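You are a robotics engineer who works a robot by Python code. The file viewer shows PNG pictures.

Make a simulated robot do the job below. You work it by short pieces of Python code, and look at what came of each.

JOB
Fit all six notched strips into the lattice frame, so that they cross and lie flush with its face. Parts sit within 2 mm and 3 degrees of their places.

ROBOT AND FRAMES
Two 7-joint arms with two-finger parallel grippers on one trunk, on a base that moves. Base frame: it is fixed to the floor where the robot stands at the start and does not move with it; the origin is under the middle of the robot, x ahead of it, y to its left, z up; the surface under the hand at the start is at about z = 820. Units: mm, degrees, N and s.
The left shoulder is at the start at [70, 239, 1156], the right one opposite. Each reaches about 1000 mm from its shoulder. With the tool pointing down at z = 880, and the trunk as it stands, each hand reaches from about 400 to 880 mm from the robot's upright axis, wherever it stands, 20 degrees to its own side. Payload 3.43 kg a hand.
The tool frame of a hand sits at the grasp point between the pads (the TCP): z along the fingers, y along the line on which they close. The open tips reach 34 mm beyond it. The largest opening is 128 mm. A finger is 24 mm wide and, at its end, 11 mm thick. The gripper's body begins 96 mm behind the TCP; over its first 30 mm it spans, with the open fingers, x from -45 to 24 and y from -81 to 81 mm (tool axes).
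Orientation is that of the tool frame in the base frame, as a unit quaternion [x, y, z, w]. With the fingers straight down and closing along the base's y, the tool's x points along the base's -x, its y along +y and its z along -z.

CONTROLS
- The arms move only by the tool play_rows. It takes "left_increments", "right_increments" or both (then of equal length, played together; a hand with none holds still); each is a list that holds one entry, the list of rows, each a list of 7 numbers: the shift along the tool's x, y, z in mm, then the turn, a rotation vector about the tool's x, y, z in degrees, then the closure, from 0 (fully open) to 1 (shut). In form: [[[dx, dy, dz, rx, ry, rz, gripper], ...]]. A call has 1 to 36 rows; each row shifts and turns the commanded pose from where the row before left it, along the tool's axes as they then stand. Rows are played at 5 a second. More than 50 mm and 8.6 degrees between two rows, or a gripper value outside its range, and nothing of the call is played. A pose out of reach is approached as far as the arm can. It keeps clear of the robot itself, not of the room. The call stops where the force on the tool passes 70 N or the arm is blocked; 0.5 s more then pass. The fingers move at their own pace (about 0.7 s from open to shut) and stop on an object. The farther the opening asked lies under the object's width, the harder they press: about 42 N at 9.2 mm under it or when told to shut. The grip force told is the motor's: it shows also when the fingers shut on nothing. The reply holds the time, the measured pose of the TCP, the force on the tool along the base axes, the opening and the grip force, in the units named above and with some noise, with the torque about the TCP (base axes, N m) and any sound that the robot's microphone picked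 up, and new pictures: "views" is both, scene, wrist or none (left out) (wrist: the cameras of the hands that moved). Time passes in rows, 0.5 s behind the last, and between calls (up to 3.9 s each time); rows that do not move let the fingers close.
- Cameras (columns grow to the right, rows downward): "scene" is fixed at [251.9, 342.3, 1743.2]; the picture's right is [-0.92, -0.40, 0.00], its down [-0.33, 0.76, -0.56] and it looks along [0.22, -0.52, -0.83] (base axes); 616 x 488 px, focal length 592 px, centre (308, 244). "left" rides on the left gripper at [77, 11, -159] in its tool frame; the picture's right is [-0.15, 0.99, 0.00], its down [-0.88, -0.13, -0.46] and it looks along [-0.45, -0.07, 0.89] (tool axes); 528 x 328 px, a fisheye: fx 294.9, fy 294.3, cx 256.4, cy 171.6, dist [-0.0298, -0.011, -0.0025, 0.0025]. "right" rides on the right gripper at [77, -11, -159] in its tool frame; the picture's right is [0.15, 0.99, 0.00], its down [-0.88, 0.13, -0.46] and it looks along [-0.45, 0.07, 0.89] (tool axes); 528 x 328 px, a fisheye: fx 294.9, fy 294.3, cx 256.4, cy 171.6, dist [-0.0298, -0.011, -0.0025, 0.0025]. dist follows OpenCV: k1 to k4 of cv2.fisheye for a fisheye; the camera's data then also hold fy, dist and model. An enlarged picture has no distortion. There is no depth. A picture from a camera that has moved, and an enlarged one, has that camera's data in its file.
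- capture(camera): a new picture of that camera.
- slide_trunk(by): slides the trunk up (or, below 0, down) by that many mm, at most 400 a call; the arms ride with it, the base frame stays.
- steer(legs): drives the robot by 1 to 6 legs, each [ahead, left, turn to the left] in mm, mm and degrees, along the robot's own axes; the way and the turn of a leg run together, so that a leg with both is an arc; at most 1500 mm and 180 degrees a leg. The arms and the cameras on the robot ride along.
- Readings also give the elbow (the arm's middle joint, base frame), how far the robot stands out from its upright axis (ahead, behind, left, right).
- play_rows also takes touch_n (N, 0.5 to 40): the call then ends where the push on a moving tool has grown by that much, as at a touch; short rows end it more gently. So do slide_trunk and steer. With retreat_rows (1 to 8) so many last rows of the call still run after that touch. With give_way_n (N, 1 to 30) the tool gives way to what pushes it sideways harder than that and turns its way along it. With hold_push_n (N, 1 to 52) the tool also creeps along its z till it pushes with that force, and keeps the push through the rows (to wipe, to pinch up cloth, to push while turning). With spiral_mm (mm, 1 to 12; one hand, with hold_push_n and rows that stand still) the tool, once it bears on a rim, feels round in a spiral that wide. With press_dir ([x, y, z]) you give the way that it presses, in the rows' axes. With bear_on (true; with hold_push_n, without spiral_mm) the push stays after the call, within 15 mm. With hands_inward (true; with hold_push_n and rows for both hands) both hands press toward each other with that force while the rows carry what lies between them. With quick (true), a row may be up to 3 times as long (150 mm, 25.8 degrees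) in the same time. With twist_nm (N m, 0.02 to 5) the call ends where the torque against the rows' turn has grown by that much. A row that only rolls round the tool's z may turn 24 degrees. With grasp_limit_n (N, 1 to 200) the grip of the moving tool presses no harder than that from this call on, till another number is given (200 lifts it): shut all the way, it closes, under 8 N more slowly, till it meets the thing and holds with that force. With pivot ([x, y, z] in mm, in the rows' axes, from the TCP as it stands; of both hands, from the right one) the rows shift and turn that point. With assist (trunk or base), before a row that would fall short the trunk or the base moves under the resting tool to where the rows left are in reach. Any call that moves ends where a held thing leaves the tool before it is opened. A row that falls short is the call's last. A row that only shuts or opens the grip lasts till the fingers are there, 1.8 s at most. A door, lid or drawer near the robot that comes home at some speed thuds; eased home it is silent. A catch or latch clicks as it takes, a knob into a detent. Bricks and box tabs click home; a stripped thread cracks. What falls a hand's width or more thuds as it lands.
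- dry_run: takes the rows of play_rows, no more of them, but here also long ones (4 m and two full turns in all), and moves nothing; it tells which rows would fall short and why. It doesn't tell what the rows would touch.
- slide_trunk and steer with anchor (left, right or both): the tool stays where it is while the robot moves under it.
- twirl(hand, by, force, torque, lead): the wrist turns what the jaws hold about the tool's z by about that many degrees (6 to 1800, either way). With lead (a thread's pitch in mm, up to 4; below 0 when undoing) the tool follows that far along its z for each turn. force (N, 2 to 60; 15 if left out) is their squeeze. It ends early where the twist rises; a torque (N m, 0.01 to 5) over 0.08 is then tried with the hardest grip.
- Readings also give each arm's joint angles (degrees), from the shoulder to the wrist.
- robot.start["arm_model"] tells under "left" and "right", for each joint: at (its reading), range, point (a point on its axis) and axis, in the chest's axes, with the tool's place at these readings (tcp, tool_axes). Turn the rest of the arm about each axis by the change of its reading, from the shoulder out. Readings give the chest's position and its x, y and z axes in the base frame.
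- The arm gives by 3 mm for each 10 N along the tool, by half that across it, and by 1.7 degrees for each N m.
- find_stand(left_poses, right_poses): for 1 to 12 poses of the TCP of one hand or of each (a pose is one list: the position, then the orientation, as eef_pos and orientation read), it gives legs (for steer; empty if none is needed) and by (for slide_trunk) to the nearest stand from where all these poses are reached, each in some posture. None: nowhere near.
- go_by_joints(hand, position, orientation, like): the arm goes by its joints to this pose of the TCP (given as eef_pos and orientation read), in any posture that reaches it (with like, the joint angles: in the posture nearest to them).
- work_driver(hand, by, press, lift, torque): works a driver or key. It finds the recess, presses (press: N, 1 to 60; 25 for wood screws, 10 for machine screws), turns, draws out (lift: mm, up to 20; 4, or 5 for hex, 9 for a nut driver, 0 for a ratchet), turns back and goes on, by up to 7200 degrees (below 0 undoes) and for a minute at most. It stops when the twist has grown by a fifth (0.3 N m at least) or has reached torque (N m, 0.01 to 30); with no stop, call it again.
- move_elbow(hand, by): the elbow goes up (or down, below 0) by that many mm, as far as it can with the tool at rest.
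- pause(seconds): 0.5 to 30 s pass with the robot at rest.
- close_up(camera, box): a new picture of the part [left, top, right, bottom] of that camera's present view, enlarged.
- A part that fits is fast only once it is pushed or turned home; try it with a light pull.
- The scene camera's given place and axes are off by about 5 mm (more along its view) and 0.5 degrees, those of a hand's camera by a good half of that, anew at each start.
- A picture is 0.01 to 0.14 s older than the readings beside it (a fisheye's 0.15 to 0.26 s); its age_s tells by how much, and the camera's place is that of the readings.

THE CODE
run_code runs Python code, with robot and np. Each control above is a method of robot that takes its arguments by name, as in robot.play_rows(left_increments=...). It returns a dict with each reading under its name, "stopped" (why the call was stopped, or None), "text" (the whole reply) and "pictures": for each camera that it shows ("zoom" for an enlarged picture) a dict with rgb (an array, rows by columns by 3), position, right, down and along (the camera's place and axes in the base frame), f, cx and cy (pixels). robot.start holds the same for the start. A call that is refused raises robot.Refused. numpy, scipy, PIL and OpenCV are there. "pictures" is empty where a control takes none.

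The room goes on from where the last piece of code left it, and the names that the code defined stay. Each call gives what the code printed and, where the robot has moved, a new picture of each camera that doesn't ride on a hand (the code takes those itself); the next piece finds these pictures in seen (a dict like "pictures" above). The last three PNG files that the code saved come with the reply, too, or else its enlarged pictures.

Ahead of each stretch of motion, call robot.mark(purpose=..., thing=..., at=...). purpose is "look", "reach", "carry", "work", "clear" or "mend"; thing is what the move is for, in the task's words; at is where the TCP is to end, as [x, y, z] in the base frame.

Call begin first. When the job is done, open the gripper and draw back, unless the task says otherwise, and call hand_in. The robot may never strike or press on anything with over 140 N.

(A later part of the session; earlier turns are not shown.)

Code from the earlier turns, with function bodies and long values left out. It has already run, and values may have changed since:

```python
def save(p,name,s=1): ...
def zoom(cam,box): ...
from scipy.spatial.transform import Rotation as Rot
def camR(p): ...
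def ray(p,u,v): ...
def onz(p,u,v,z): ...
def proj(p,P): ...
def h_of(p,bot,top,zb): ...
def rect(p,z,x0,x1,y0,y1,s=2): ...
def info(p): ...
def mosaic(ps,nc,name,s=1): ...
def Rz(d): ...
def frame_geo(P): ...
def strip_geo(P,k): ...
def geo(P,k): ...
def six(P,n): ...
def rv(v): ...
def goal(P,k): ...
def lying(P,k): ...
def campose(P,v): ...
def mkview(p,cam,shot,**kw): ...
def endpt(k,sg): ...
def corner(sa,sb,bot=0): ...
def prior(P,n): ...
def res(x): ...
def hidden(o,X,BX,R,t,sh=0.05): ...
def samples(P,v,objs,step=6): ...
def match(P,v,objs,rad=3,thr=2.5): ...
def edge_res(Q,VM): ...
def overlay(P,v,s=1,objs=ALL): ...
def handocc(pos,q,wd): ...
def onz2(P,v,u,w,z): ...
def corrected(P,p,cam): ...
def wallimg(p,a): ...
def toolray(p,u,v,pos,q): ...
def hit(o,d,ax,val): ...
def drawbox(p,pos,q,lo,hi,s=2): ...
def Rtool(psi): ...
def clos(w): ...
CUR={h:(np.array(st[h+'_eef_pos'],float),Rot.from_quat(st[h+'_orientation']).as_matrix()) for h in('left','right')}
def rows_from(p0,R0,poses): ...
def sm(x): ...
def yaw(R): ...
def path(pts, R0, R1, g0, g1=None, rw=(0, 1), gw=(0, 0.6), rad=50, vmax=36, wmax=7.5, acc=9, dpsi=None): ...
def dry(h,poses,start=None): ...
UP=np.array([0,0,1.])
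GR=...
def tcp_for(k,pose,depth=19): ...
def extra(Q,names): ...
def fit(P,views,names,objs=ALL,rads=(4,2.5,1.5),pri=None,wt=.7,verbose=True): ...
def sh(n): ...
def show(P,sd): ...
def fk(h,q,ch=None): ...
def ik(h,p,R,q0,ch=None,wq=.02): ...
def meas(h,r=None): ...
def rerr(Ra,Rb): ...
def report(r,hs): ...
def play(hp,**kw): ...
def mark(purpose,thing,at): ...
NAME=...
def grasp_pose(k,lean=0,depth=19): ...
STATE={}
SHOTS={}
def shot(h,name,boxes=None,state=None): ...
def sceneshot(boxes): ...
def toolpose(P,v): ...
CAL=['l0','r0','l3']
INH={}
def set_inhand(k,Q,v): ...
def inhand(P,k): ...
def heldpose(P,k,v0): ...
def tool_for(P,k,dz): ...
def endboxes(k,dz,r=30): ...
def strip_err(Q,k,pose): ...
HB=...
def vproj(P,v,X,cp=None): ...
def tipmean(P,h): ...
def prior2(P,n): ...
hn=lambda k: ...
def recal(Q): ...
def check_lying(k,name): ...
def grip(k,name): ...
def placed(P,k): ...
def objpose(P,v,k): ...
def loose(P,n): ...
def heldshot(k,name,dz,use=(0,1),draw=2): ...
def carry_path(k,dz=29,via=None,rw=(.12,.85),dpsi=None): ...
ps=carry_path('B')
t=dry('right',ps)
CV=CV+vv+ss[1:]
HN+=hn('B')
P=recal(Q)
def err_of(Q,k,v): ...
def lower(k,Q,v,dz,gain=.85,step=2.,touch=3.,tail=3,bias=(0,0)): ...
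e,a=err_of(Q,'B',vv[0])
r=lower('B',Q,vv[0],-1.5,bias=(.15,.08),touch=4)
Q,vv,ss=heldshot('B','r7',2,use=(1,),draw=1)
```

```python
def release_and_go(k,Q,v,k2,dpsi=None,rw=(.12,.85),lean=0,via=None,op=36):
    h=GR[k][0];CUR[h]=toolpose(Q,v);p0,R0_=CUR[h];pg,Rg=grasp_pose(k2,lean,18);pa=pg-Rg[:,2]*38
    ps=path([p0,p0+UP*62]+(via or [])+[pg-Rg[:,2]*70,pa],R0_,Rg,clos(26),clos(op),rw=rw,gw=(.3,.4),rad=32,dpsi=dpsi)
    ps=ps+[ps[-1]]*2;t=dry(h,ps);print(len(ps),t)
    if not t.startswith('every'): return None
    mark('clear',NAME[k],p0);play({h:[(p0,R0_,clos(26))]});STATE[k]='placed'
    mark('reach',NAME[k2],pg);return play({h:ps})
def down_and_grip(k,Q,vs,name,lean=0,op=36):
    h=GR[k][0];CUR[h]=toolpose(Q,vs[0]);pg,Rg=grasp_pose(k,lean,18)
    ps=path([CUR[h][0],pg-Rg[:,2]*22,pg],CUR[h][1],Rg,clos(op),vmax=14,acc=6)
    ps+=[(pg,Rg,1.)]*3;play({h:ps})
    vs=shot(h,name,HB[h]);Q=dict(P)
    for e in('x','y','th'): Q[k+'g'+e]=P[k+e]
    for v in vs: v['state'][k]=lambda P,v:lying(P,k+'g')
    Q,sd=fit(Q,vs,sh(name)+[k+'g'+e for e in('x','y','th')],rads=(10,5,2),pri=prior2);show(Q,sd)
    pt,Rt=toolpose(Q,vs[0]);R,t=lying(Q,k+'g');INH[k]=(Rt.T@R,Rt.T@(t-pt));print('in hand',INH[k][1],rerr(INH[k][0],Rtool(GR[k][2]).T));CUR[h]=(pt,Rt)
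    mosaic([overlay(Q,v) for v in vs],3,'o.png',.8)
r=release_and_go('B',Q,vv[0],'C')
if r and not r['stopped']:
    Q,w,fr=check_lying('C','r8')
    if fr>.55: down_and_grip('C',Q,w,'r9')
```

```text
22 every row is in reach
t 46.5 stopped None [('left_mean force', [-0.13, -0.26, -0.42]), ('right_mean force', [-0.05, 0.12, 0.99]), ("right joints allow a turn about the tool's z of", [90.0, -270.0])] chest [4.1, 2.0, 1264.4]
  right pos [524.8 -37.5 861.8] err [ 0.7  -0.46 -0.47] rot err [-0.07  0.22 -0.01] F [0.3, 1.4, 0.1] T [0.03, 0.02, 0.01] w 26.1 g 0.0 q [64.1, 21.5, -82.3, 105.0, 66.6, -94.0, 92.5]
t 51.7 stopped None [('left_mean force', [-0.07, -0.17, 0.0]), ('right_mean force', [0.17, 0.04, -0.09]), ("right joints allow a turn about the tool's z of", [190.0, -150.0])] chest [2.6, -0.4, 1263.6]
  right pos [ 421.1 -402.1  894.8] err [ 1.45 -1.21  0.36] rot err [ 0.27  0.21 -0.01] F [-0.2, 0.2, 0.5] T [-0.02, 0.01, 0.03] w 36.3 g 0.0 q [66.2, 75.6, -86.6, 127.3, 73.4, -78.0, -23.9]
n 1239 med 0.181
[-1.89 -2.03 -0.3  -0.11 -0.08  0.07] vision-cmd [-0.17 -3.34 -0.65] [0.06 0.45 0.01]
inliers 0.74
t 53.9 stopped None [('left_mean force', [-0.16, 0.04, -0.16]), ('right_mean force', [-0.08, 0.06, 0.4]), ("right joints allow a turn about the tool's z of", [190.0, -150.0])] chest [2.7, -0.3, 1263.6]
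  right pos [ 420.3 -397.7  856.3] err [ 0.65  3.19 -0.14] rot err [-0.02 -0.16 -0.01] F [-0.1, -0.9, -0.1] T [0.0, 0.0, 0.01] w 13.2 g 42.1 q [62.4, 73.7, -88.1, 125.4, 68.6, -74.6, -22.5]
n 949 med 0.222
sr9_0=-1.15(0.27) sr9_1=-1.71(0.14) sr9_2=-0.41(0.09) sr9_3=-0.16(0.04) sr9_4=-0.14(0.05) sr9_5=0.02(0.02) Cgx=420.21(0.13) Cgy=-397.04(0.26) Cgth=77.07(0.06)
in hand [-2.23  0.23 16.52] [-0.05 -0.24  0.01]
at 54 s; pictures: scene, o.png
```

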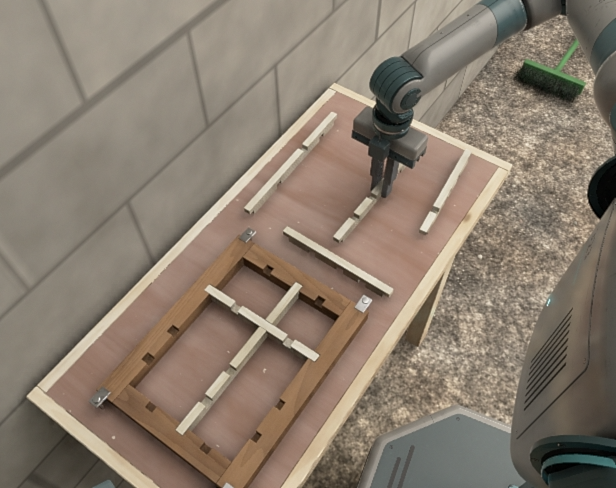

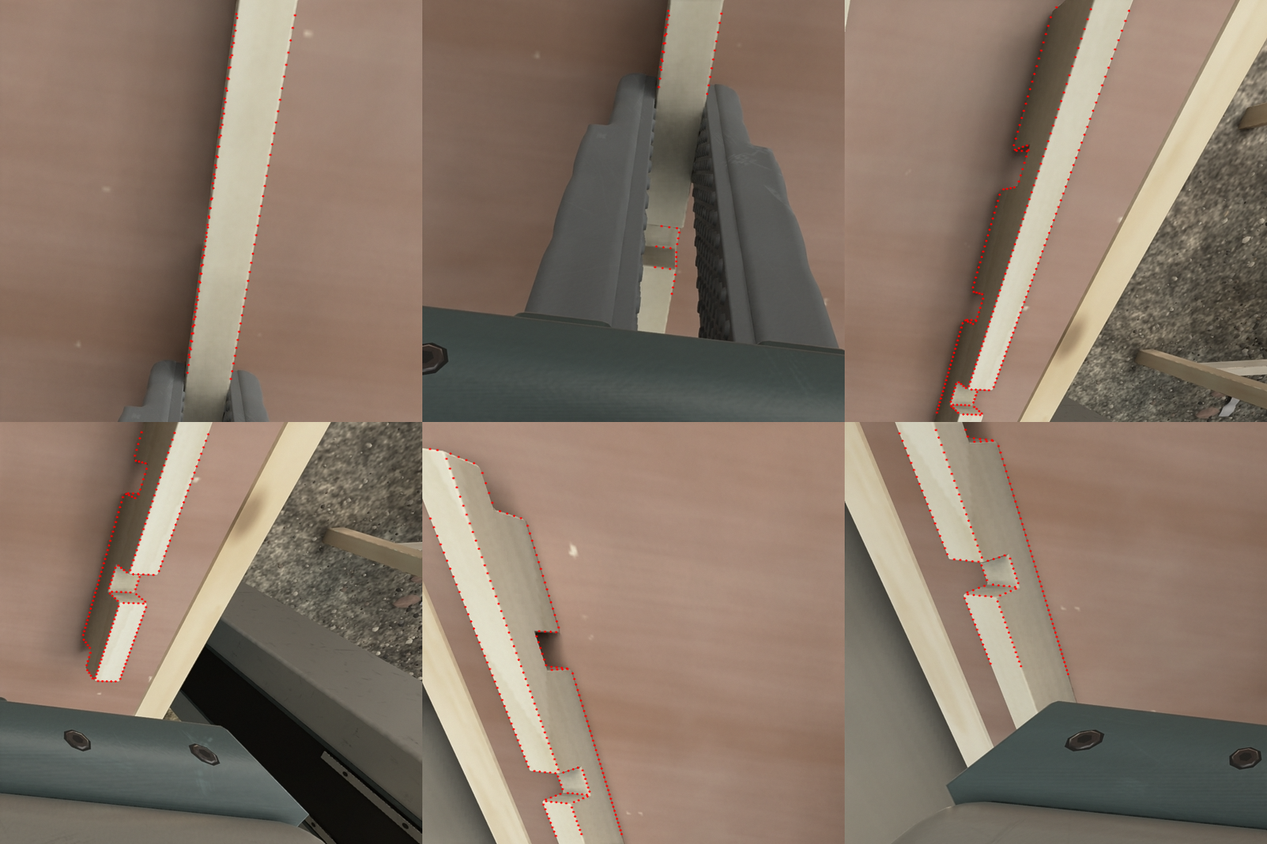

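```python
FB=[[190,250,290,330],[260,270,350,380],[130,300,240,400],[140,380,250,470],[220,340,330,450]]
def survey(P,extra_views=[],extra_names=[],draw=False):
    sv=sceneshot(FB);pl=[j for j in STATE if STATE[j]=='placed']
    Q,sd=fit(P,sv+extra_views,['p%s^%d'%(j,i) for j in pl for i in range(6)]+extra_names,objs=['F']+pl,rads=(4,2),pri=loose)
    for j in pl: strip_err(Q,j,placed(Q,j))
    if draw: mosaic([overlay(Q,v) for v in sv],3,'sv.png')
    return Q
P=survey(P)
def carry(k,name,use=(0,1),**kw):
    h=GR[k][0];ps=carry_path(k,**kw);t=dry(h,ps);print(len(ps),t)
    if not t.startswith('every'): return None,None,None
    mark('carry',NAME[k],tool_for(P,k,0)[0]);play({h:ps});return heldshot(k,name,29,use=use)
Q,vv,ss=carry('C','r10',use=(0,),dz=30)
```

```text
n 2494 med 0.145
S off (along, across, up) [ 0.13 -0.08  0.21] roll,pitch,yaw [ 0.1  -0.04 -0.02] | ends [array([ 0.13, -0.13,  0.33]), array([ 0.13, -0.02,  0.1 ])]
B off (along, across, up) [0.22 0.33 0.25] roll,pitch,yaw [0.4  0.   0.05] | ends [array([0.22, 0.42, 0.25]), array([0.22, 0.23, 0.25])]
22 every row is in reach
t 59.1 stopped None [('left_mean force', [-0.08, 0.12, -0.16]), ('right_mean force', [-0.08, 0.1, -0.25]), ("right joints allow a turn about the tool's z of", [180.0, -170.0])] chest [5.4, 2.7, 1264.1]
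  right pos [568.4  12.9 892.4] err [-1.11  0.33 -0.24] rot err [ 0.23 -0.16  0.1 ] F [-1.4, 0.5, -0.3] T [-0.04, -0.02, 0.01] w 13.2 g 41.9 q [72.0, 14.5, -85.9, 95.0, 72.3, -90.8, 1.2]
n 2082 med 0.229
[-1.36  0.98  1.65 -0.02 -0.06  0.04] [-0.49  0.03  0.26  0.24 -0.18 -0.05] {'S': array([ 0.16, -0.12, -0.06]), 'B': array([0.3 , 0.28, 0.11])}
C off (along, across, up) [ 0.67  0.66 31.36] roll,pitch,yaw [ 0.33 -0.37 -0.01] | ends [array([ 0.67,  0.62, 32.38]), array([ 0.68,  0.69, 30.35])]
at 59 s; pictures: scene, o.png, o2.png
```

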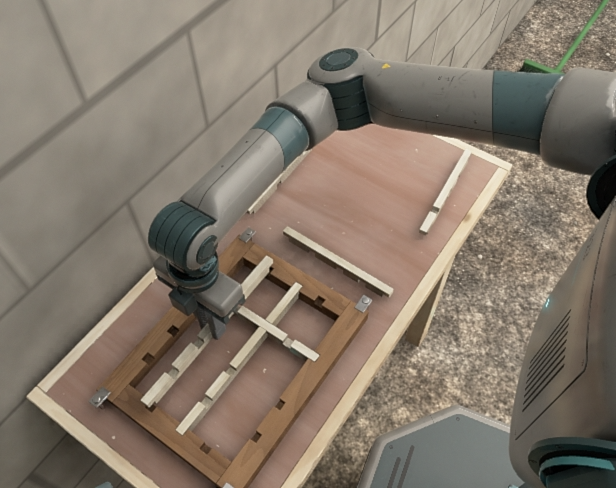

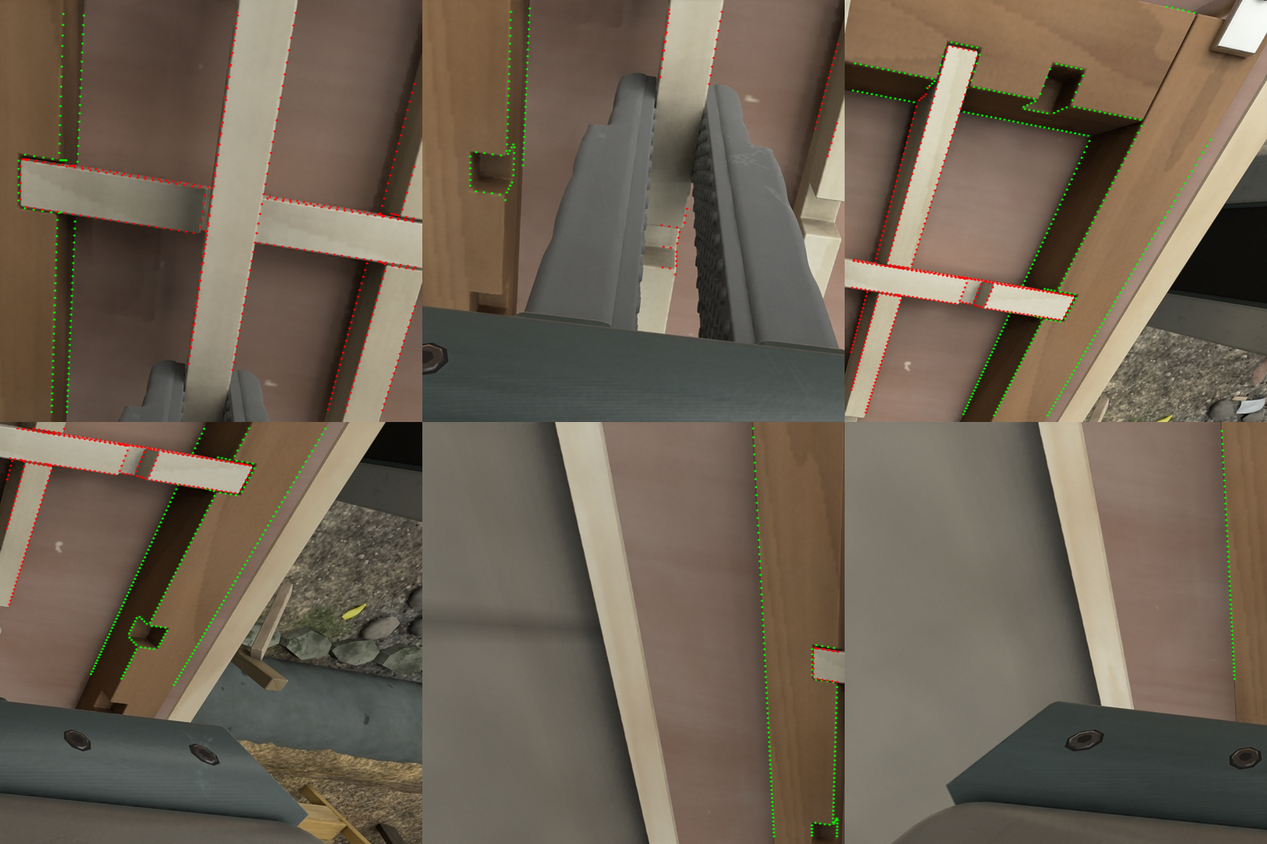

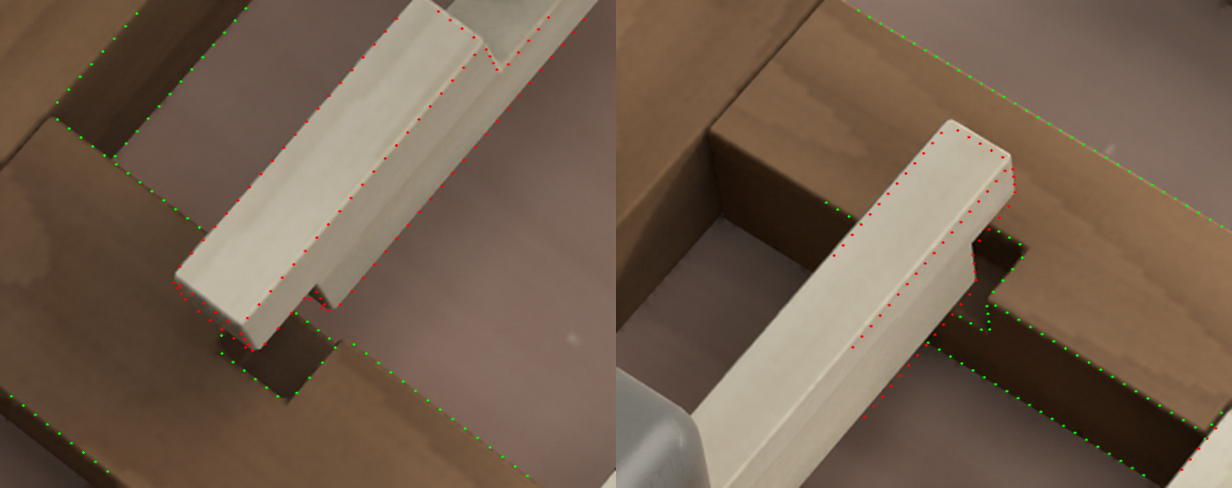

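```python
def loose(P,n):
    if n[0]=='s' and '_' in n: return P[n]/([5]*3+[2]*3)[int(n[-1])]
    if '~' in n: return P[n]/([1.2,.5,.6,.3,.5,.5])[int(n[-1])]
    if '^' in n: return P[n]/([1,1,3,2,1,.5])[int(n[-1])]
    return prior(P,n)
def score(Q,views,k):
    e=edge_res(Q,[(v,match(Q,v,[k],3)) for v in views]);return np.exp(-(e/.7)**2).sum()
def multi(Q0,k,name,vs,sv):
    pl=[j for j in STATE if STATE[j]=='placed'];best=None
    for d in(0,-1.2,1.2):
        Q=dict(Q0);Q['h%s~0'%k]=Q.get('h%s~0'%k,0)+d
        Q,sd=fit(Q,vs+sv,sh(name)+hn(k),objs=['F',k]+pl,rads=(6,3,2),pri=loose,verbose=False);s=score(Q,vs+sv,k);print(d,round(s),six(Q,'h'+k+'~'),err_of(Q,k,vs[0]))
        if best is None or s>best[0]: best=(s,Q)
    return best[1]
Q=multi(Q,'C','r10',vv,ss);strip_err(Q,'C',heldpose(Q,'C',vv[0]))
zv=mkview(zoom('right',[215,180,275,250]),'right','r10',occ=vv[0]['occ'],state=vv[0]['state'])
mosaic([overlay(Q,v) for v in ss+[zv]],3,'o2.png')
```

```text
0 222 [-1.16 -0.07  0.91 -0.21  0.07 -0.02] (array([ 0.04,  0.61, 32.  ]), array([-0.11, -0.11,  0.02]))
-1.2 222 [-1.16 -0.07  0.91 -0.2   0.07 -0.02] (array([ 0.04,  0.61, 32.  ]), array([-0.11, -0.11,  0.02]))
1.2 218 [-0.59 -0.08  0.89 -0.18  0.1  -0.03] (array([ 0.61,  0.61, 31.98]), array([-0.09, -0.08,  0.  ]))
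C off (along, across, up) [ 0.04  0.61 32.  ] roll,pitch,yaw [-0.11 -0.11  0.02] | ends [array([ 0.04,  0.66, 32.3 ]), array([ 0.04,  0.57, 31.69])]
at 59 s; pictures: o2.png
```

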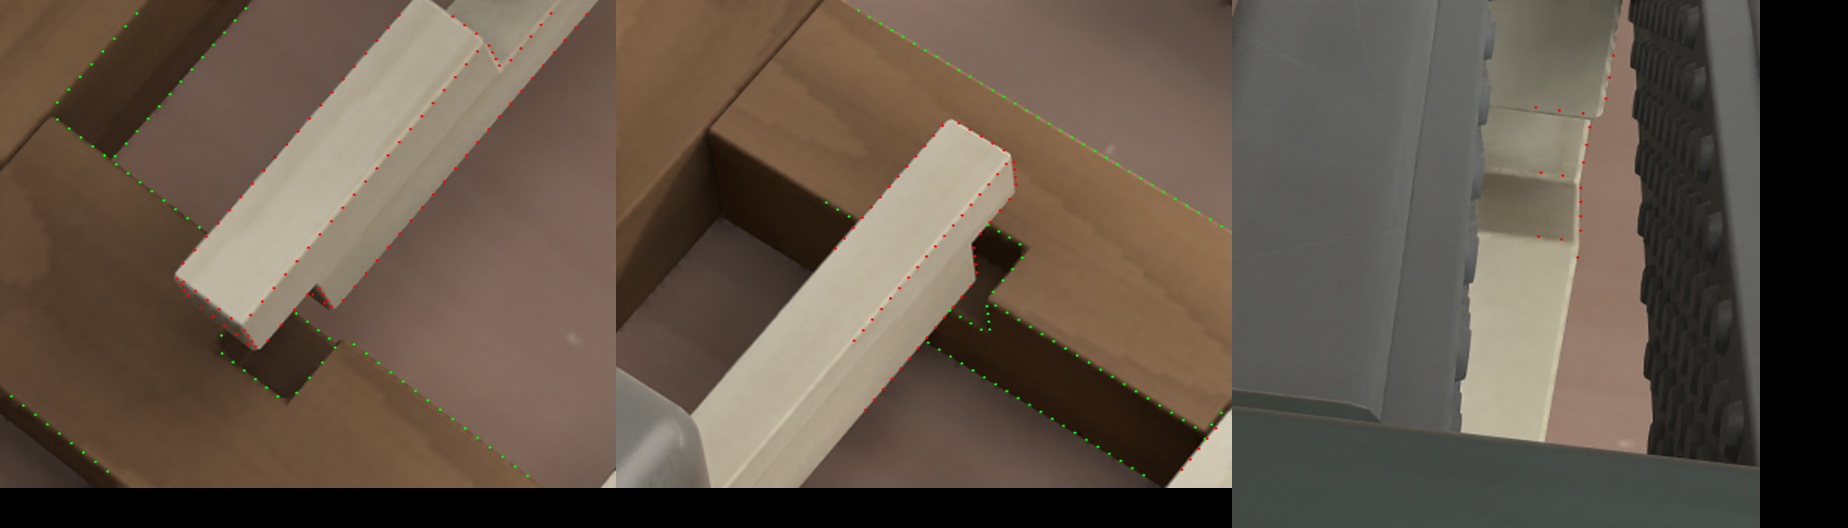

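```python
def adopt(k,Q):
    INH[k]=inhand(Q,k)
    for n in hn(k): Q[n]=0.;P[n]=0.
def insert(k,Q,vv,name,use=(0,1),bias=(0,0),stages=(26.5,15,-1.5)):
    ss=None
    for i,dz in enumerate(stages):
        r=lower(k,Q,vv[0],dz,bias=bias,touch=4 if dz<0 else 3,tail=3)
        Q,vv,ss=heldshot(k,name+'abcdef'[i],max(dz,2),use=use,draw=1);e,a=err_of(Q,k,vv[0])
        if r['stopped'] or abs(e[:2]-bias).max()>1.3 or abs(a[2])>.4: break
    return Q,vv,ss
adopt('C',Q)
Q,vv,ss=insert('C',Q,vv,'r11',bias=(0,-.1))
```

```text
t 60.9 stopped None [('left_mean force', [-0.03, -0.4, 0.07]), ('right_mean force', [0.09, -0.22, -0.29]), ("right joints allow a turn about the tool's z of", [180.0, -170.0])] chest [5.4, 2.8, 1264.1]
  right pos [568.7  13.2 888.4] err [-1.03 -0.48  0.17] rot err [ 0.11 -0.33  0.07] F [-0.2, 0.6, -1.2] T [0.0, -0.01, -0.02] w 13.2 g 42.2 q [71.6, 14.3, -86.1, 94.5, 71.8, -90.4, 0.9]
n 2244 med 0.231
[-1.65 -0.74  0.95 -0.15 -0.1   0.06] [ 1.04  0.06 -0.56 -0.   -0.02  0.01] {'S': array([ 0.21, -0.14, -0.04]), 'B': array([0.3 , 0.37, 0.11])}
C off (along, across, up) [ 0.31 -0.12 25.56] roll,pitch,yaw [-0.1  -0.12  0.02] | ends [array([ 0.31, -0.06, 25.88]), array([ 0.31, -0.18, 25.23])]
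t 63.1 stopped None [('left_mean force', [0.28, 0.27, 0.27]), ('right_mean force', [0.14, -0.03, -0.17]), ("right joints allow a turn about the tool's z of", [180.0, -170.0])] chest [5.4, 2.7, 1264.1]
  right pos [568.9  13.  878.5] err [-0.8   0.32  1.21] rot err [ 0.12 -0.34  0.08] F [-0.6, -0.2, -0.3] T [-0.01, 0.0, 0.0] w 13.2 g 41.7 q [71.4, 14.3, -87.3, 93.8, 71.6, -89.0, 0.7]
n 2206 med 0.245
[-2.37 -0.42  1.07 -0.11  0.04 -0.08] [ 0.87  0.02 -0.1  -0.05  0.03 -0.01] {'S': array([ 0.25, -0.13, -0.03]), 'B': array([0.31, 0.39, 0.1 ])}
C off (along, across, up) [ 0.57 -0.4  16.08] roll,pitch,yaw [-0.15 -0.09  0.01] | ends [array([ 0.57, -0.38, 16.32]), array([ 0.57, -0.42, 15.85])]
t 65.2 stopped stopped in row 8 (right hand): the force on the tool changed by as much as was asked; the commanded pose now lies on the row's line, as far along as the tool got [("right joints allow a turn about the tool's z of", [190.0, -170.0]), ('stopped in row 8 (right hand)', "the force on the tool changed by as much as was asked; the commanded pose now lies on the row's line, as far along as the tool got")] chest [5.3, 3.0, 1264.1]
  right pos [570.   11.8 871.7] err [ 0.24 -1.05 11.37] rot err [-0.28  0.24  0.15] F [-1.0, 1.6, -0.5] T [0.06, 0.03, -0.03] w 13.2 g 42.4 q [70.9, 14.0, -87.5, 92.8, 71.6, -89.0, 0.0]
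n 2223 med 0.245
[-1.51 -0.09  0.65 -0.07  0.05 -0.  ] [ 0.86  0.06 -0.02 -0.09  0.82 -0.06] {'S': array([ 0.23, -0.11, -0.02]), 'B': array([ 0.45, -0.14, -0.02])}
C off (along, across, up) [-0.17 -0.54  8.84] roll,pitch,yaw [0.27 1.26 0.06] | ends [array([-0.21, -0.37,  5.39]), array([-0.13, -0.7 , 12.28])]
at 65 s; pictures: scene, o2.png
```

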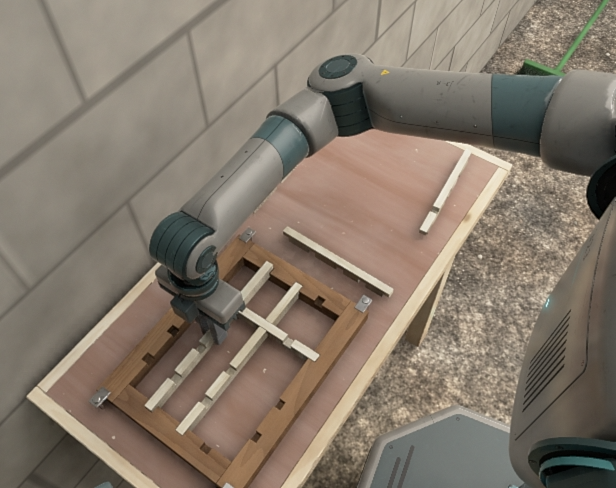

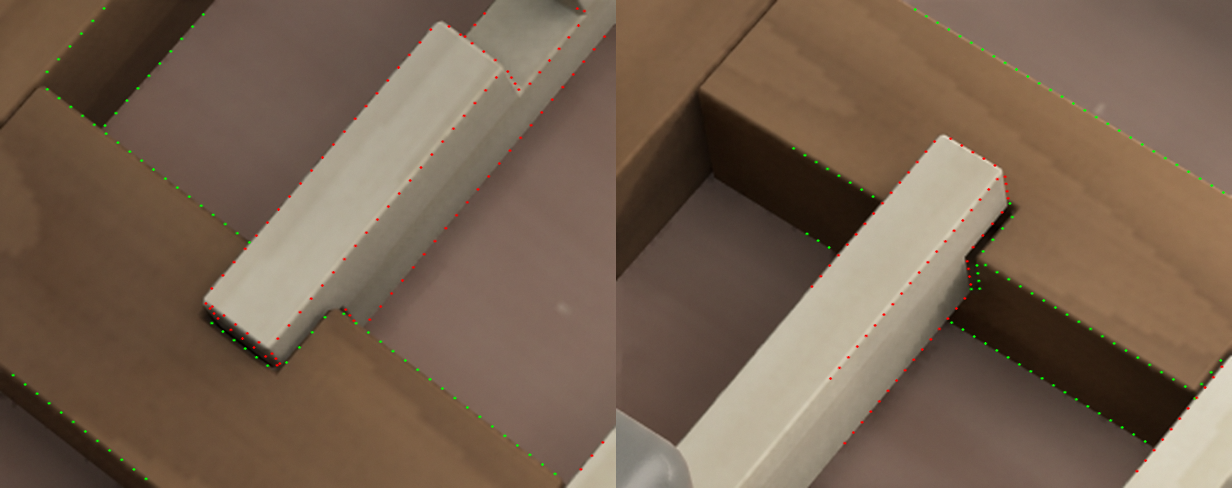

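```python
adopt('C',Q);k='C'
CUR['right']=toolpose(Q,vv[0]);p0,R0_=CUR['right'];Rg_,_=goal(Q,k)
d=Rg_@np.array([.8,.7,0]);R1=Rz(-.06)@R0_
p2,R2=tool_for(Q,k,8);p2=p2+Rg_@np.array([.3,.1,0])
ps=[(p0+d,R1,1)]*2+[(p0+d+(p2-p0-d)*t,rv(rerr(R2,R1)*t*.85)@R1,1) for t in(.25,.5,.75,1,1,1,1)]
r=play({'right':ps},touch_n=3)
Q,vv,ss=heldshot('C','r12',8,draw=1)
```

```text
t 67.2 stopped None [('left_mean force', [0.0, 0.18, -0.16]), ('right_mean force', [-0.2, 0.27, -0.44]), ("right joints allow a turn about the tool's z of", [190.0, -170.0])] chest [5.4, 2.8, 1264.1]
  right pos [568.7  13.3 869.2] err [-0.86  0.51 -0.58] rot err [ 0.12 -0.41 -0.15] F [0.1, -0.4, -0.8] T [0.01, 0.01, -0.02] w 13.2 g 42.5 q [70.5, 14.6, -87.4, 93.9, 70.7, -88.1, 0.4]
n 2208 med 0.238
[-2.03  0.31  0.76 -0.02 -0.04  0.07] [ 0.31  0.01 -0.42 -0.01  0.05  0.  ] {'S': array([-0.01, -0.12, -0.01]), 'B': array([ 0.44, -0.39,  0.05])}
C off (along, across, up) [0.12 0.18 7.65] roll,pitch,yaw [-0.23  0.13  0.08] | ends [array([0.12, 0.4 , 7.28]), array([ 0.12, -0.04,  8.02])]
at 67 s; pictures: scene, o2.png
```

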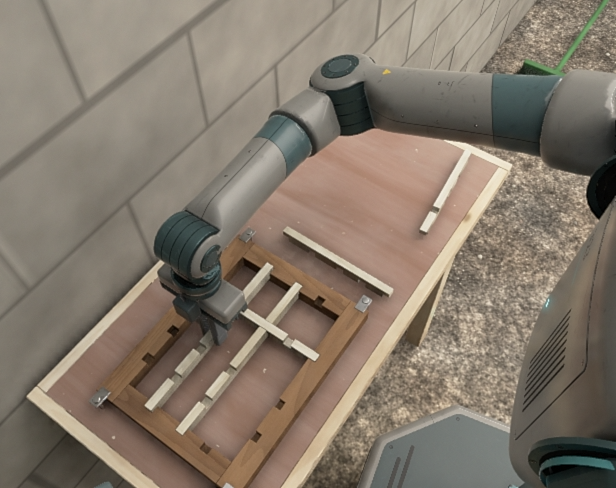

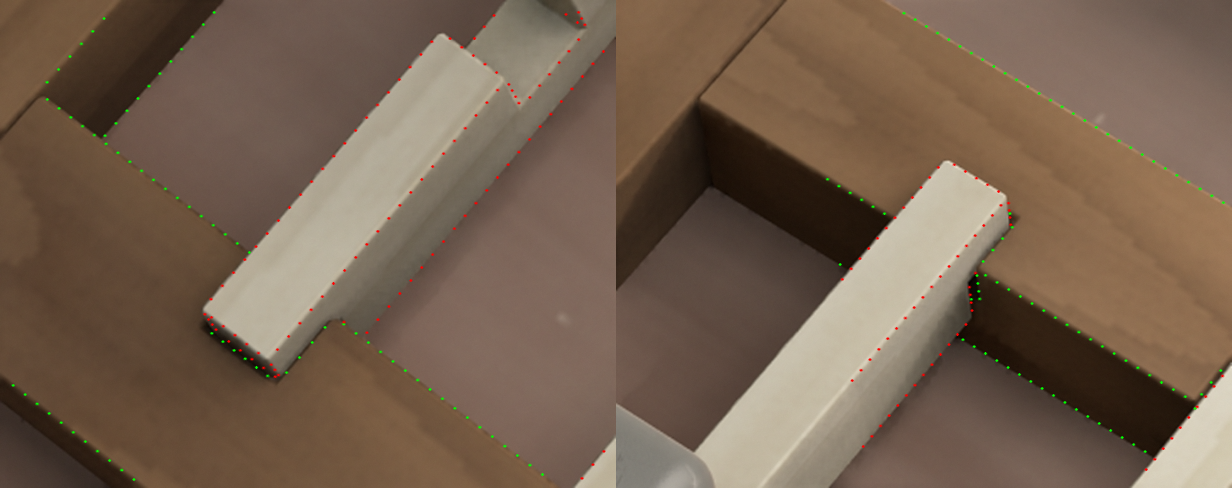

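```python
Q,vv,ss=insert('C',Q,vv,'r13',bias=(.1,0),stages=(-1.5,))
```

```text
t 69.2 stopped None [('left_mean force', [-0.11, 0.24, -0.37]), ('right_mean force', [-0.11, -0.19, 1.65]), ("right joints allow a turn about the tool's z of", [190.0, -170.0])] chest [5.1, 2.7, 1264.2]
  right pos [568.4  13.4 862.9] err [-1.13  1.15  2.2 ] rot err [ 0.28 -0.01 -0.15] F [-0.9, -0.1, 1.9] T [-0.38, 0.06, -0.03] w 13.2 g 41.6 q [69.9, 14.5, -87.5, 93.1, 70.5, -87.5, -0.1]
n 2177 med 0.236
[-1.51  0.41  0.84 -0.16  0.01  0.08] [ 0.35  0.04 -0.43  0.18  0.02 -0.01] {'S': array([-0.07, -0.12, -0.01]), 'B': array([ 0.35, -0.16,  0.2 ])}
C off (along, across, up) [ 0.45 -0.24  0.37] roll,pitch,yaw [ 0.24 -0.03  0.03] | ends [array([ 0.45, -0.17,  0.44]), array([ 0.45, -0.31,  0.3 ])]
at 69 s; pictures: scene, o2.png
```

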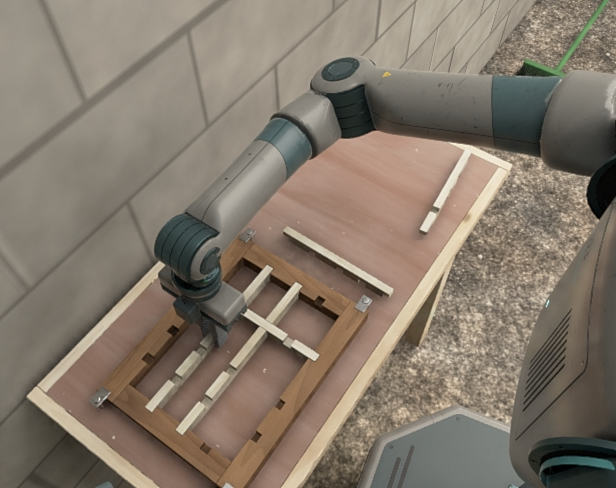

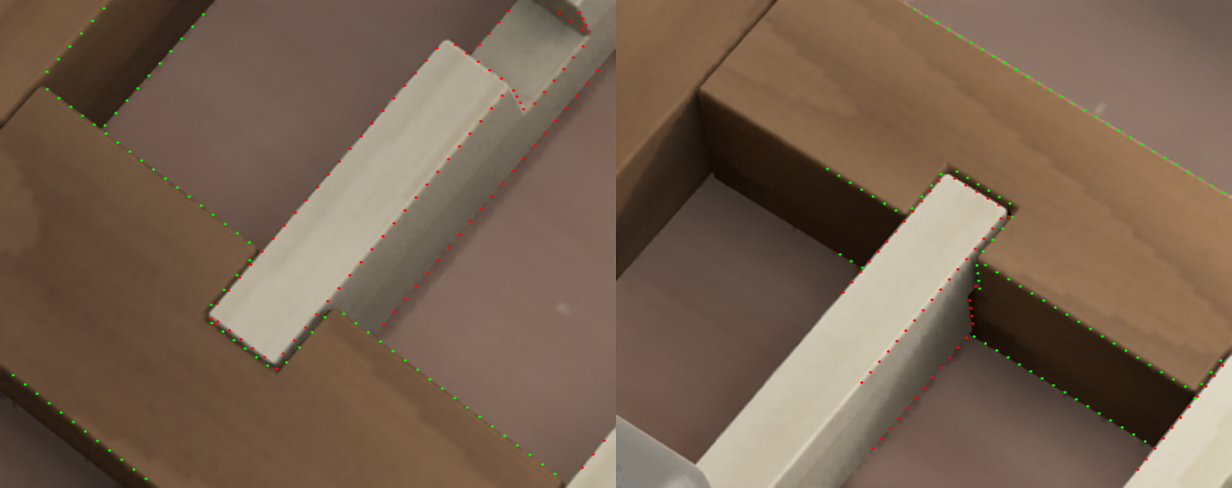

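```python
GR['D']=('right',16,0);GR['A']=('right',-4,0);GR['E']=('right',16,0)
r=release_and_go('C',Q,vv[0],'D')
if r and not r['stopped']:
    Q,w,fr=check_lying('D','r14')
    if fr>.55: down_and_grip('D',Q,w,'r15');P=survey(P)
```

```text
23 every row is in reach
t 70.1 stopped None [('left_mean force', [-0.12, -0.33, -0.14]), ('right_mean force', [-0.08, 0.06, 0.26]), ("right joints allow a turn about the tool's z of", [190.0, -170.0])] chest [5.2, 2.7, 1264.1]
  right pos [568.8  12.3 863.7] err [-1.08 -0.2   1.12] rot err [ 0.15 -0.17 -0.19] F [-0.4, 0.1, -0.2] T [0.0, -0.01, 0.04] w 26.1 g 0.0 q [69.9, 14.5, -87.5, 93.1, 70.4, -87.5, -0.1]
t 75.3 stopped None [('left_mean force', [0.0, -0.11, -0.18]), ('right_mean force', [0.1, 0.21, -0.09]), ("right joints allow a turn about the tool's z of", [200.0, -130.0])] chest [2.6, 0.2, 1263.3]
  right pos [ 295.7 -454.5  889.8] err [-1.97  0.4  -4.64] rot err [ 0.22 -0.42 -0.37] F [0.7, 0.8, -0.3] T [-0.01, -0.01, 0.0] w 36.4 g 0.1 q [58.6, 94.5, -90.4, 139.3, 66.2, -67.7, -33.6]
n 371 med 0.151
[-1.02 -1.89 -0.85 -0.06 -0.01 -0.03] vision-cmd [-2.88 -1.57 -4.74] [-0.   -0.05 -0.31]
inliers 0.99
t 77.6 stopped None [('left_mean force', [0.26, 0.02, -0.37]), ('right_mean force', [-0.04, 0.13, 0.92]), ("right joints allow a turn about the tool's z of", [200.0, -140.0])] chest [2.7, 0.4, 1263.3]
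  right pos [ 299.9 -450.7  856.8] err [2.23 4.2  0.36] rot err [ 0.15 -0.17  0.2 ] F [0.3, 0.6, 0.8] T [-0.05, -0.01, -0.01] w 13.3 g 41.5 q [55.6, 91.2, -92.5, 136.6, 61.6, -64.8, -31.9]
n 147 med 0.148
sr15_0=-0.00(0.60) sr15_1=0.12(0.58) sr15_2=-0.22(0.51) sr15_3=-0.01(0.15) sr15_4=0.11(0.15) sr15_5=0.06(0.15) Dgx=299.44(0.82) Dgy=-443.16(3.01) Dgth=263.56(0.16)
in hand [-8.04  0.29 16.85] [-0.05  0.1   0.12]
n 3009 med 0.135
S off (along, across, up) [ 0.03 -0.08  0.27] roll,pitch,yaw [ 0.08 -0.03 -0.01] | ends [array([ 0.03, -0.11,  0.34]), array([ 0.03, -0.05,  0.2 ])]
B off (along, across, up) [0.14 0.13 0.73] roll,pitch,yaw [0.36 0.09 0.1 ] | ends [array([0.14, 0.35, 0.55]), array([ 0.14, -0.08,  0.92])]
C off (along, across, up) [ 0.44 -0.33  0.09] roll,pitch,yaw [ 0.02 -0.08  0.05] | ends [array([ 0.44, -0.2 ,  0.31]), array([ 0.44, -0.45, -0.14])]
at 78 s; pictures: scene, o.png
```

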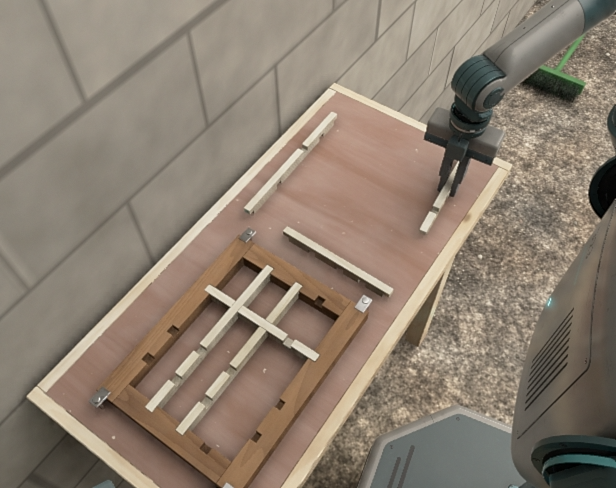

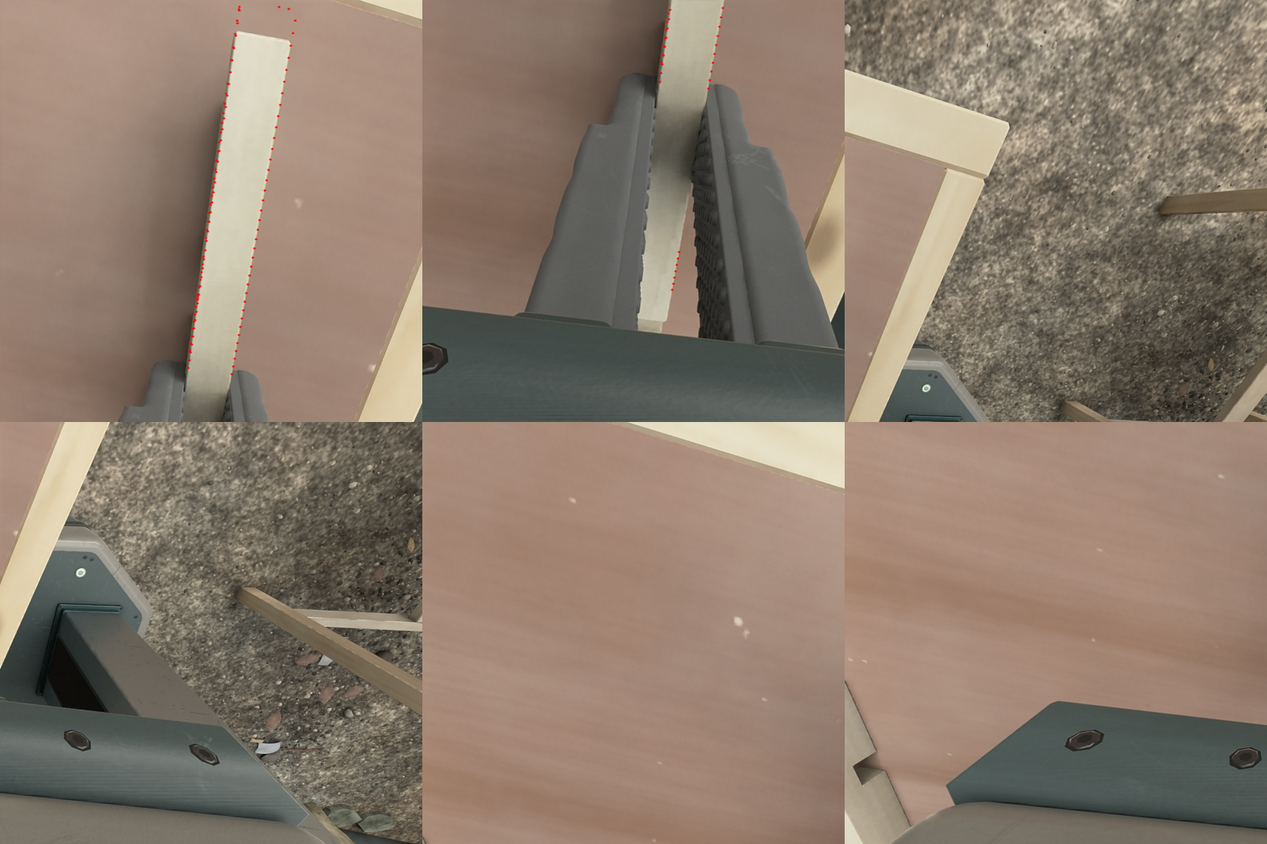

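```python
k='D';vs=SHOTS['r15']['views'];Q=dict(P)
for e in('x','y','th'): Q[k+'g'+e]=P[k+e]
for i,x in enumerate([-1,-1.9,-.8,-.06,0,0]): Q['sr15_%d'%i]=x
sv=sceneshot([[405,195,460,240]]);sv[0]['state'][k]=vs[0]['state'][k]
def mid(P,n):
    if n[0]=='s' and '_' in n: return (P[n]-[-1,-1.8,-.6,-.1,-.05,0][int(n[-1])])/([1]*3+[.12]*3)[int(n[-1])]
    return prior2(P,n)
Q,sd=fit(Q,vs+sv,sh('r15')+[k+'g'+e for e in('x','y','th')],rads=(6,3,2),pri=mid);show(Q,sd)
pt,Rt=toolpose(Q,vs[0]);R,t=lying(Q,k+'g');INH[k]=(Rt.T@R,Rt.T@(t-pt));print('in hand',INH[k][1],rerr(INH[k][0],Rtool(GR[k][2]).T));CUR['right']=(pt,Rt)
mosaic([overlay(Q,v) for v in vs[:1]+sv],2,'g.png')
if abs(INH[k][1][0]+15)<2.5:
    Q,vv,ss=carry('D','r16',use=(1,),dz=30,via=[np.array([400,-330,924.])],rw=(.25,.88))
```

```text
n 314 med 0.199
sr15_0=-0.29(0.36) sr15_1=-1.02(0.50) sr15_2=-0.95(0.54) sr15_3=-0.09(0.11) sr15_4=0.00(0.10) sr15_5=0.01(0.08) Dgx=300.10(0.07) Dgy=-438.79(0.08) Dgth=263.56(0.05)
in hand [-14.03   0.26  16.86] [0.06 0.   0.13]
28 every row is in reach
t 84.4 stopped None [('left_mean force', [-0.02, -0.09, -0.05]), ('right_mean force', [0.14, 0.01, -0.6]), ("right joints allow a turn about the tool's z of", [270.0, -90.0])] chest [4.6, 3.2, 1264.4]
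  right pos [554.2 114.9 895.8] err [ 0.75 -0.77  2.82] rot err [ 0.06 -0.02 -0.18] F [0.2, 0.5, -0.5] T [0.02, -0.02, 0.02] w 13.3 g 42.3 q [76.3, 1.5, -92.1, 85.5, 76.2, -86.4, -83.7]
n 2540 med 0.2
[-2.74 -1.43  0.13  0.    0.23  0.08] [-0.43 -0.23 -0.5  -0.54 -0.06  0.06] {'S': array([ 0.07, -0.05,  0.08]), 'B': array([0.39, 0.14, 0.13]), 'C': array([-0.01, -0.19,  0.05])}
D off (along, across, up) [ 1.37  1.4  31.74] roll,pitch,yaw [-0.45 -0.31 -0.09] | ends [array([ 1.37,  1.21, 32.36]), array([ 1.37,  1.58, 31.12])]
at 84 s; pictures: scene, g.png, o.png, o2.png
```

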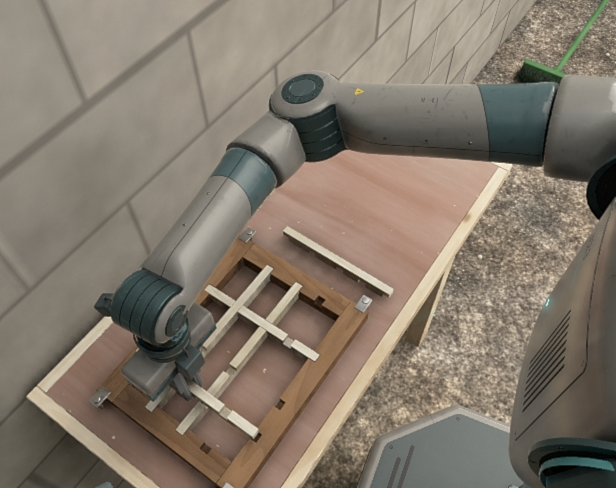

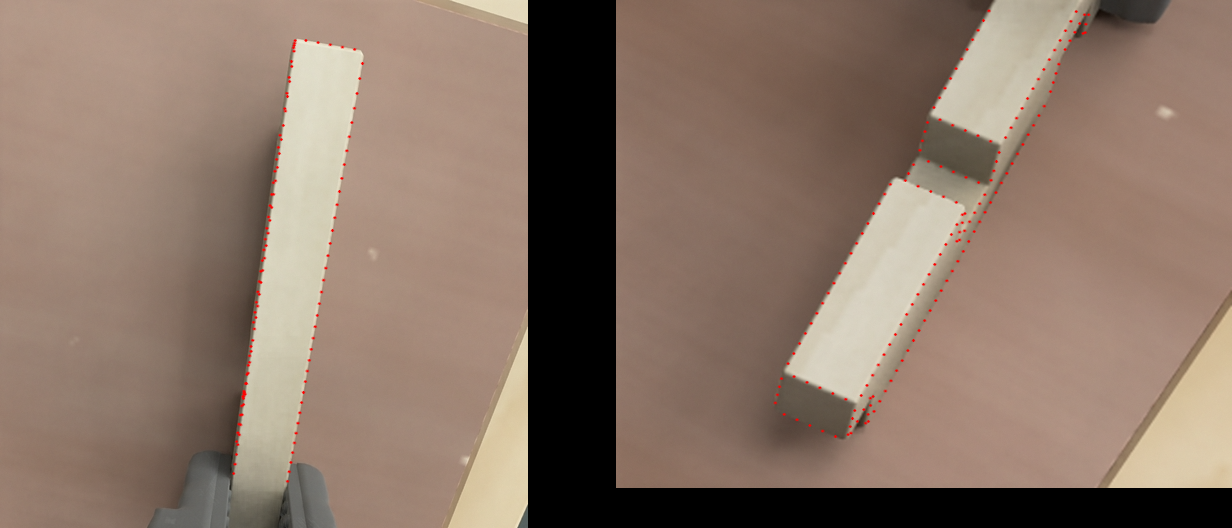

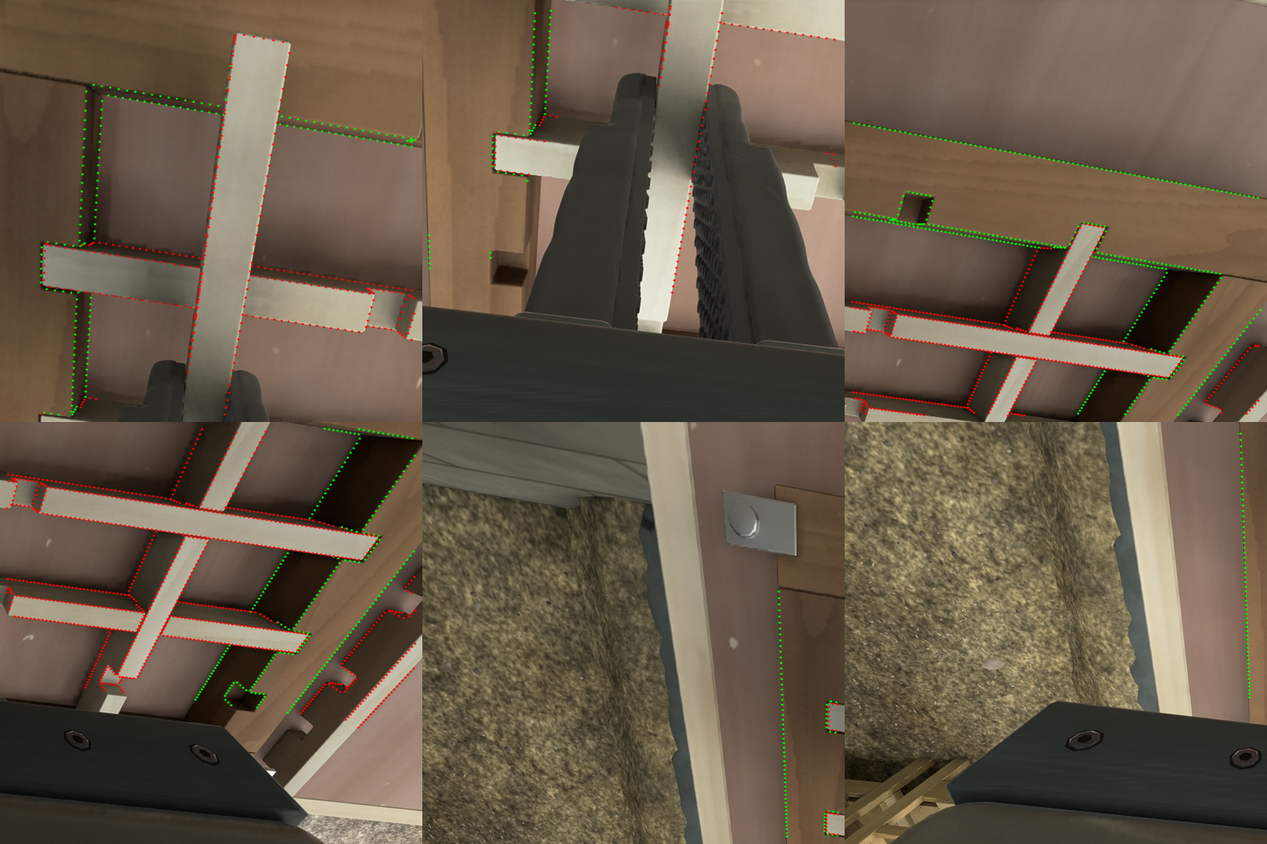

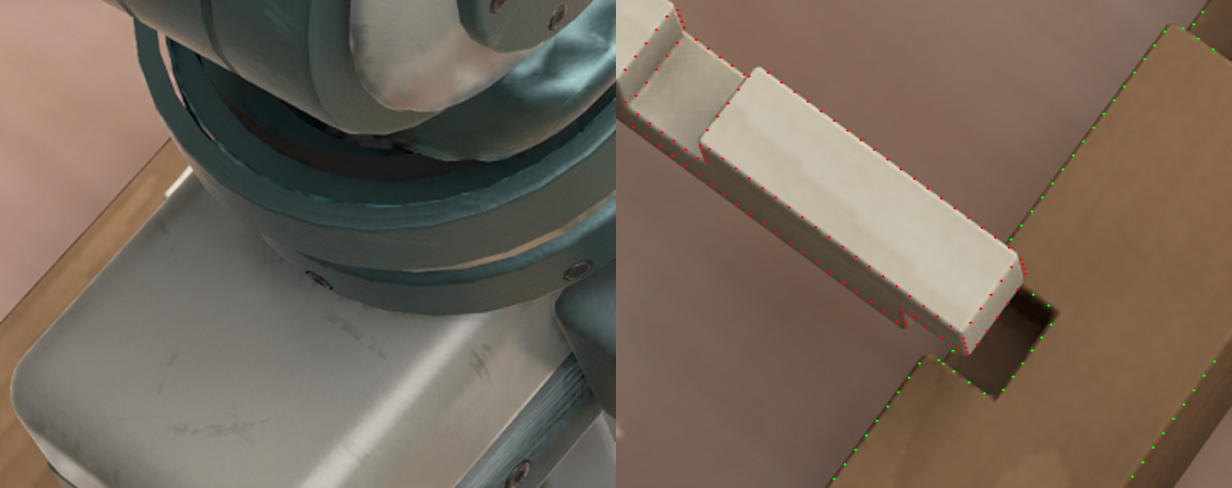

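```python
def lower(k,Q,v,dz,gain=.75,step=2.,touch=3.,tail=3,bias=(0,0)):
    h=GR[k][0];CUR[h]=toolpose(Q,v);p0,R0_=CUR[h];Rs,ts=heldpose(Q,k,v);Rg_,tg=goal(Q,k);e,a=err_of(Q,k,v);z0=e[2]
    a=a*(abs(a)>np.array([.5,.25,.07]));dR=Rg_@rv(-a*gain)@Rg_.T;c=ts-UP*12
    p1=c+dR@(p0-c)+Rg_@np.array([*(np.array(bias)-e[:2])*gain,0]);R1=dR@R0_
    zs=[z0-.5,z0-1.4,z0-2.6];n=max(1,int(np.ceil((zs[-1]-dz)/step)));zs+=list(np.linspace(zs[-1],dz,n+1)[1:])+[dz]*tail
    return play({h:[(p1+UP*(max(z,dz)-z0),R1,1) for z in zs]},touch_n=touch)
adopt('D',Q)
Q,vv,ss=insert('D',Q,vv,'r17',use=(1,),bias=(.05,.05),stages=(26,14.5,-1.5))
```

```text
t 86.1 stopped None [('left_mean force', [-0.26, -0.22, -0.03]), ('right_mean force', [0.18, 0.04, -0.48]), ("right joints allow a turn about the tool's z of", [270.0, -90.0])] chest [4.6, 3.1, 1264.4]
  right pos [553.3 115.  890. ] err [-1.1  -0.98  0.5 ] rot err [-0.02  0.02 -0.09] F [-0.4, 0.2, -0.6] T [0.01, 0.03, -0.02] w 13.3 g 42.4 q [75.8, 1.4, -92.4, 85.4, 75.7, -86.1, -83.7]
n 2484 med 0.201
[-2.77 -2.77  0.4  -0.02  0.12  0.07] [ 0.12  0.01 -0.22 -0.23 -0.02 -0.02] {'S': array([ 0.1 , -0.21, -0.01]), 'B': array([0.45, 0.41, 0.15]), 'C': array([ 0.28, -0.3 , -0.01])}
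D off (along, across, up) [ 0.54  0.7  25.73] roll,pitch,yaw [-0.81 -0.3  -0.14] | ends [array([ 0.54,  0.42, 26.34]), array([ 0.55,  0.99, 25.13])]
t 88.5 stopped None [('left_mean force', [0.16, 0.25, 0.01]), ('right_mean force', [0.03, -0.04, -0.54]), ("right joints allow a turn about the tool's z of", [270.0, -90.0])] chest [4.6, 3.1, 1264.4]
  right pos [552.4 114.4 878.2] err [-1.59 -1.16 -0.03] rot err [ 0.41  0.   -0.1 ] F [0.1, -0.1, -0.2] T [0.0, 0.0, 0.01] w 13.3 g 42.4 q [74.7, 2.0, -92.6, 85.4, 74.8, -84.7, -84.1]
n 2393 med 0.201
[-3.89 -1.41  0.36 -0.03  0.05 -0.06] [ 0.15  0.03 -0.14 -0.23  0.1  -0.03] {'S': array([ 0.1, -0.2, -0. ]), 'B': array([0.38, 0.43, 0.12]), 'C': array([ 0.27, -0.27, -0.01])}
D off (along, across, up) [ 0.29 -0.3  14.47] roll,pitch,yaw [ 0.12  0.07 -0.15] | ends [array([ 0.29, -0.61, 14.32]), array([ 0.29, -0.  , 14.62])]
t 91.3 stopped None [('left_mean force', [-0.4, -0.11, -0.26]), ('right_mean force', [2.11, -1.15, 0.56]), ("right joints allow a turn about the tool's z of", [280.0, -80.0])] chest [4.8, 3.0, 1264.4]
  right pos [552.5 115.1 863.1] err [-1.29 -0.26  0.99] rot err [-0.13  0.18  0.01] F [1.9, -1.0, 2.4] T [-0.03, 0.05, -0.08] w 13.3 g 42.1 q [73.5, 1.7, -93.3, 84.3, 73.9, -83.8, -84.8]
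n 1456 med 0.156
[ 1.73 -0.14  0.35 -0.07  0.22  0.07] [ 0.08 -0.02  0.1  -0.3   0.03 -0.03] {'S': array([-0.08, -0.04,  0.11]), 'B': array([ 0.31, -0.6 , -0.02]), 'C': array([ 0.25, -0.03,  0.1 ])}
D off (along, across, up) [-0.33 -5.65 -0.09] roll,pitch,yaw [0.06 0.01 0.08] | ends [array([-0.33, -5.49, -0.1 ]), array([-0.33, -5.81, -0.07])]
at 91 s; pictures: scene, o2.png
```

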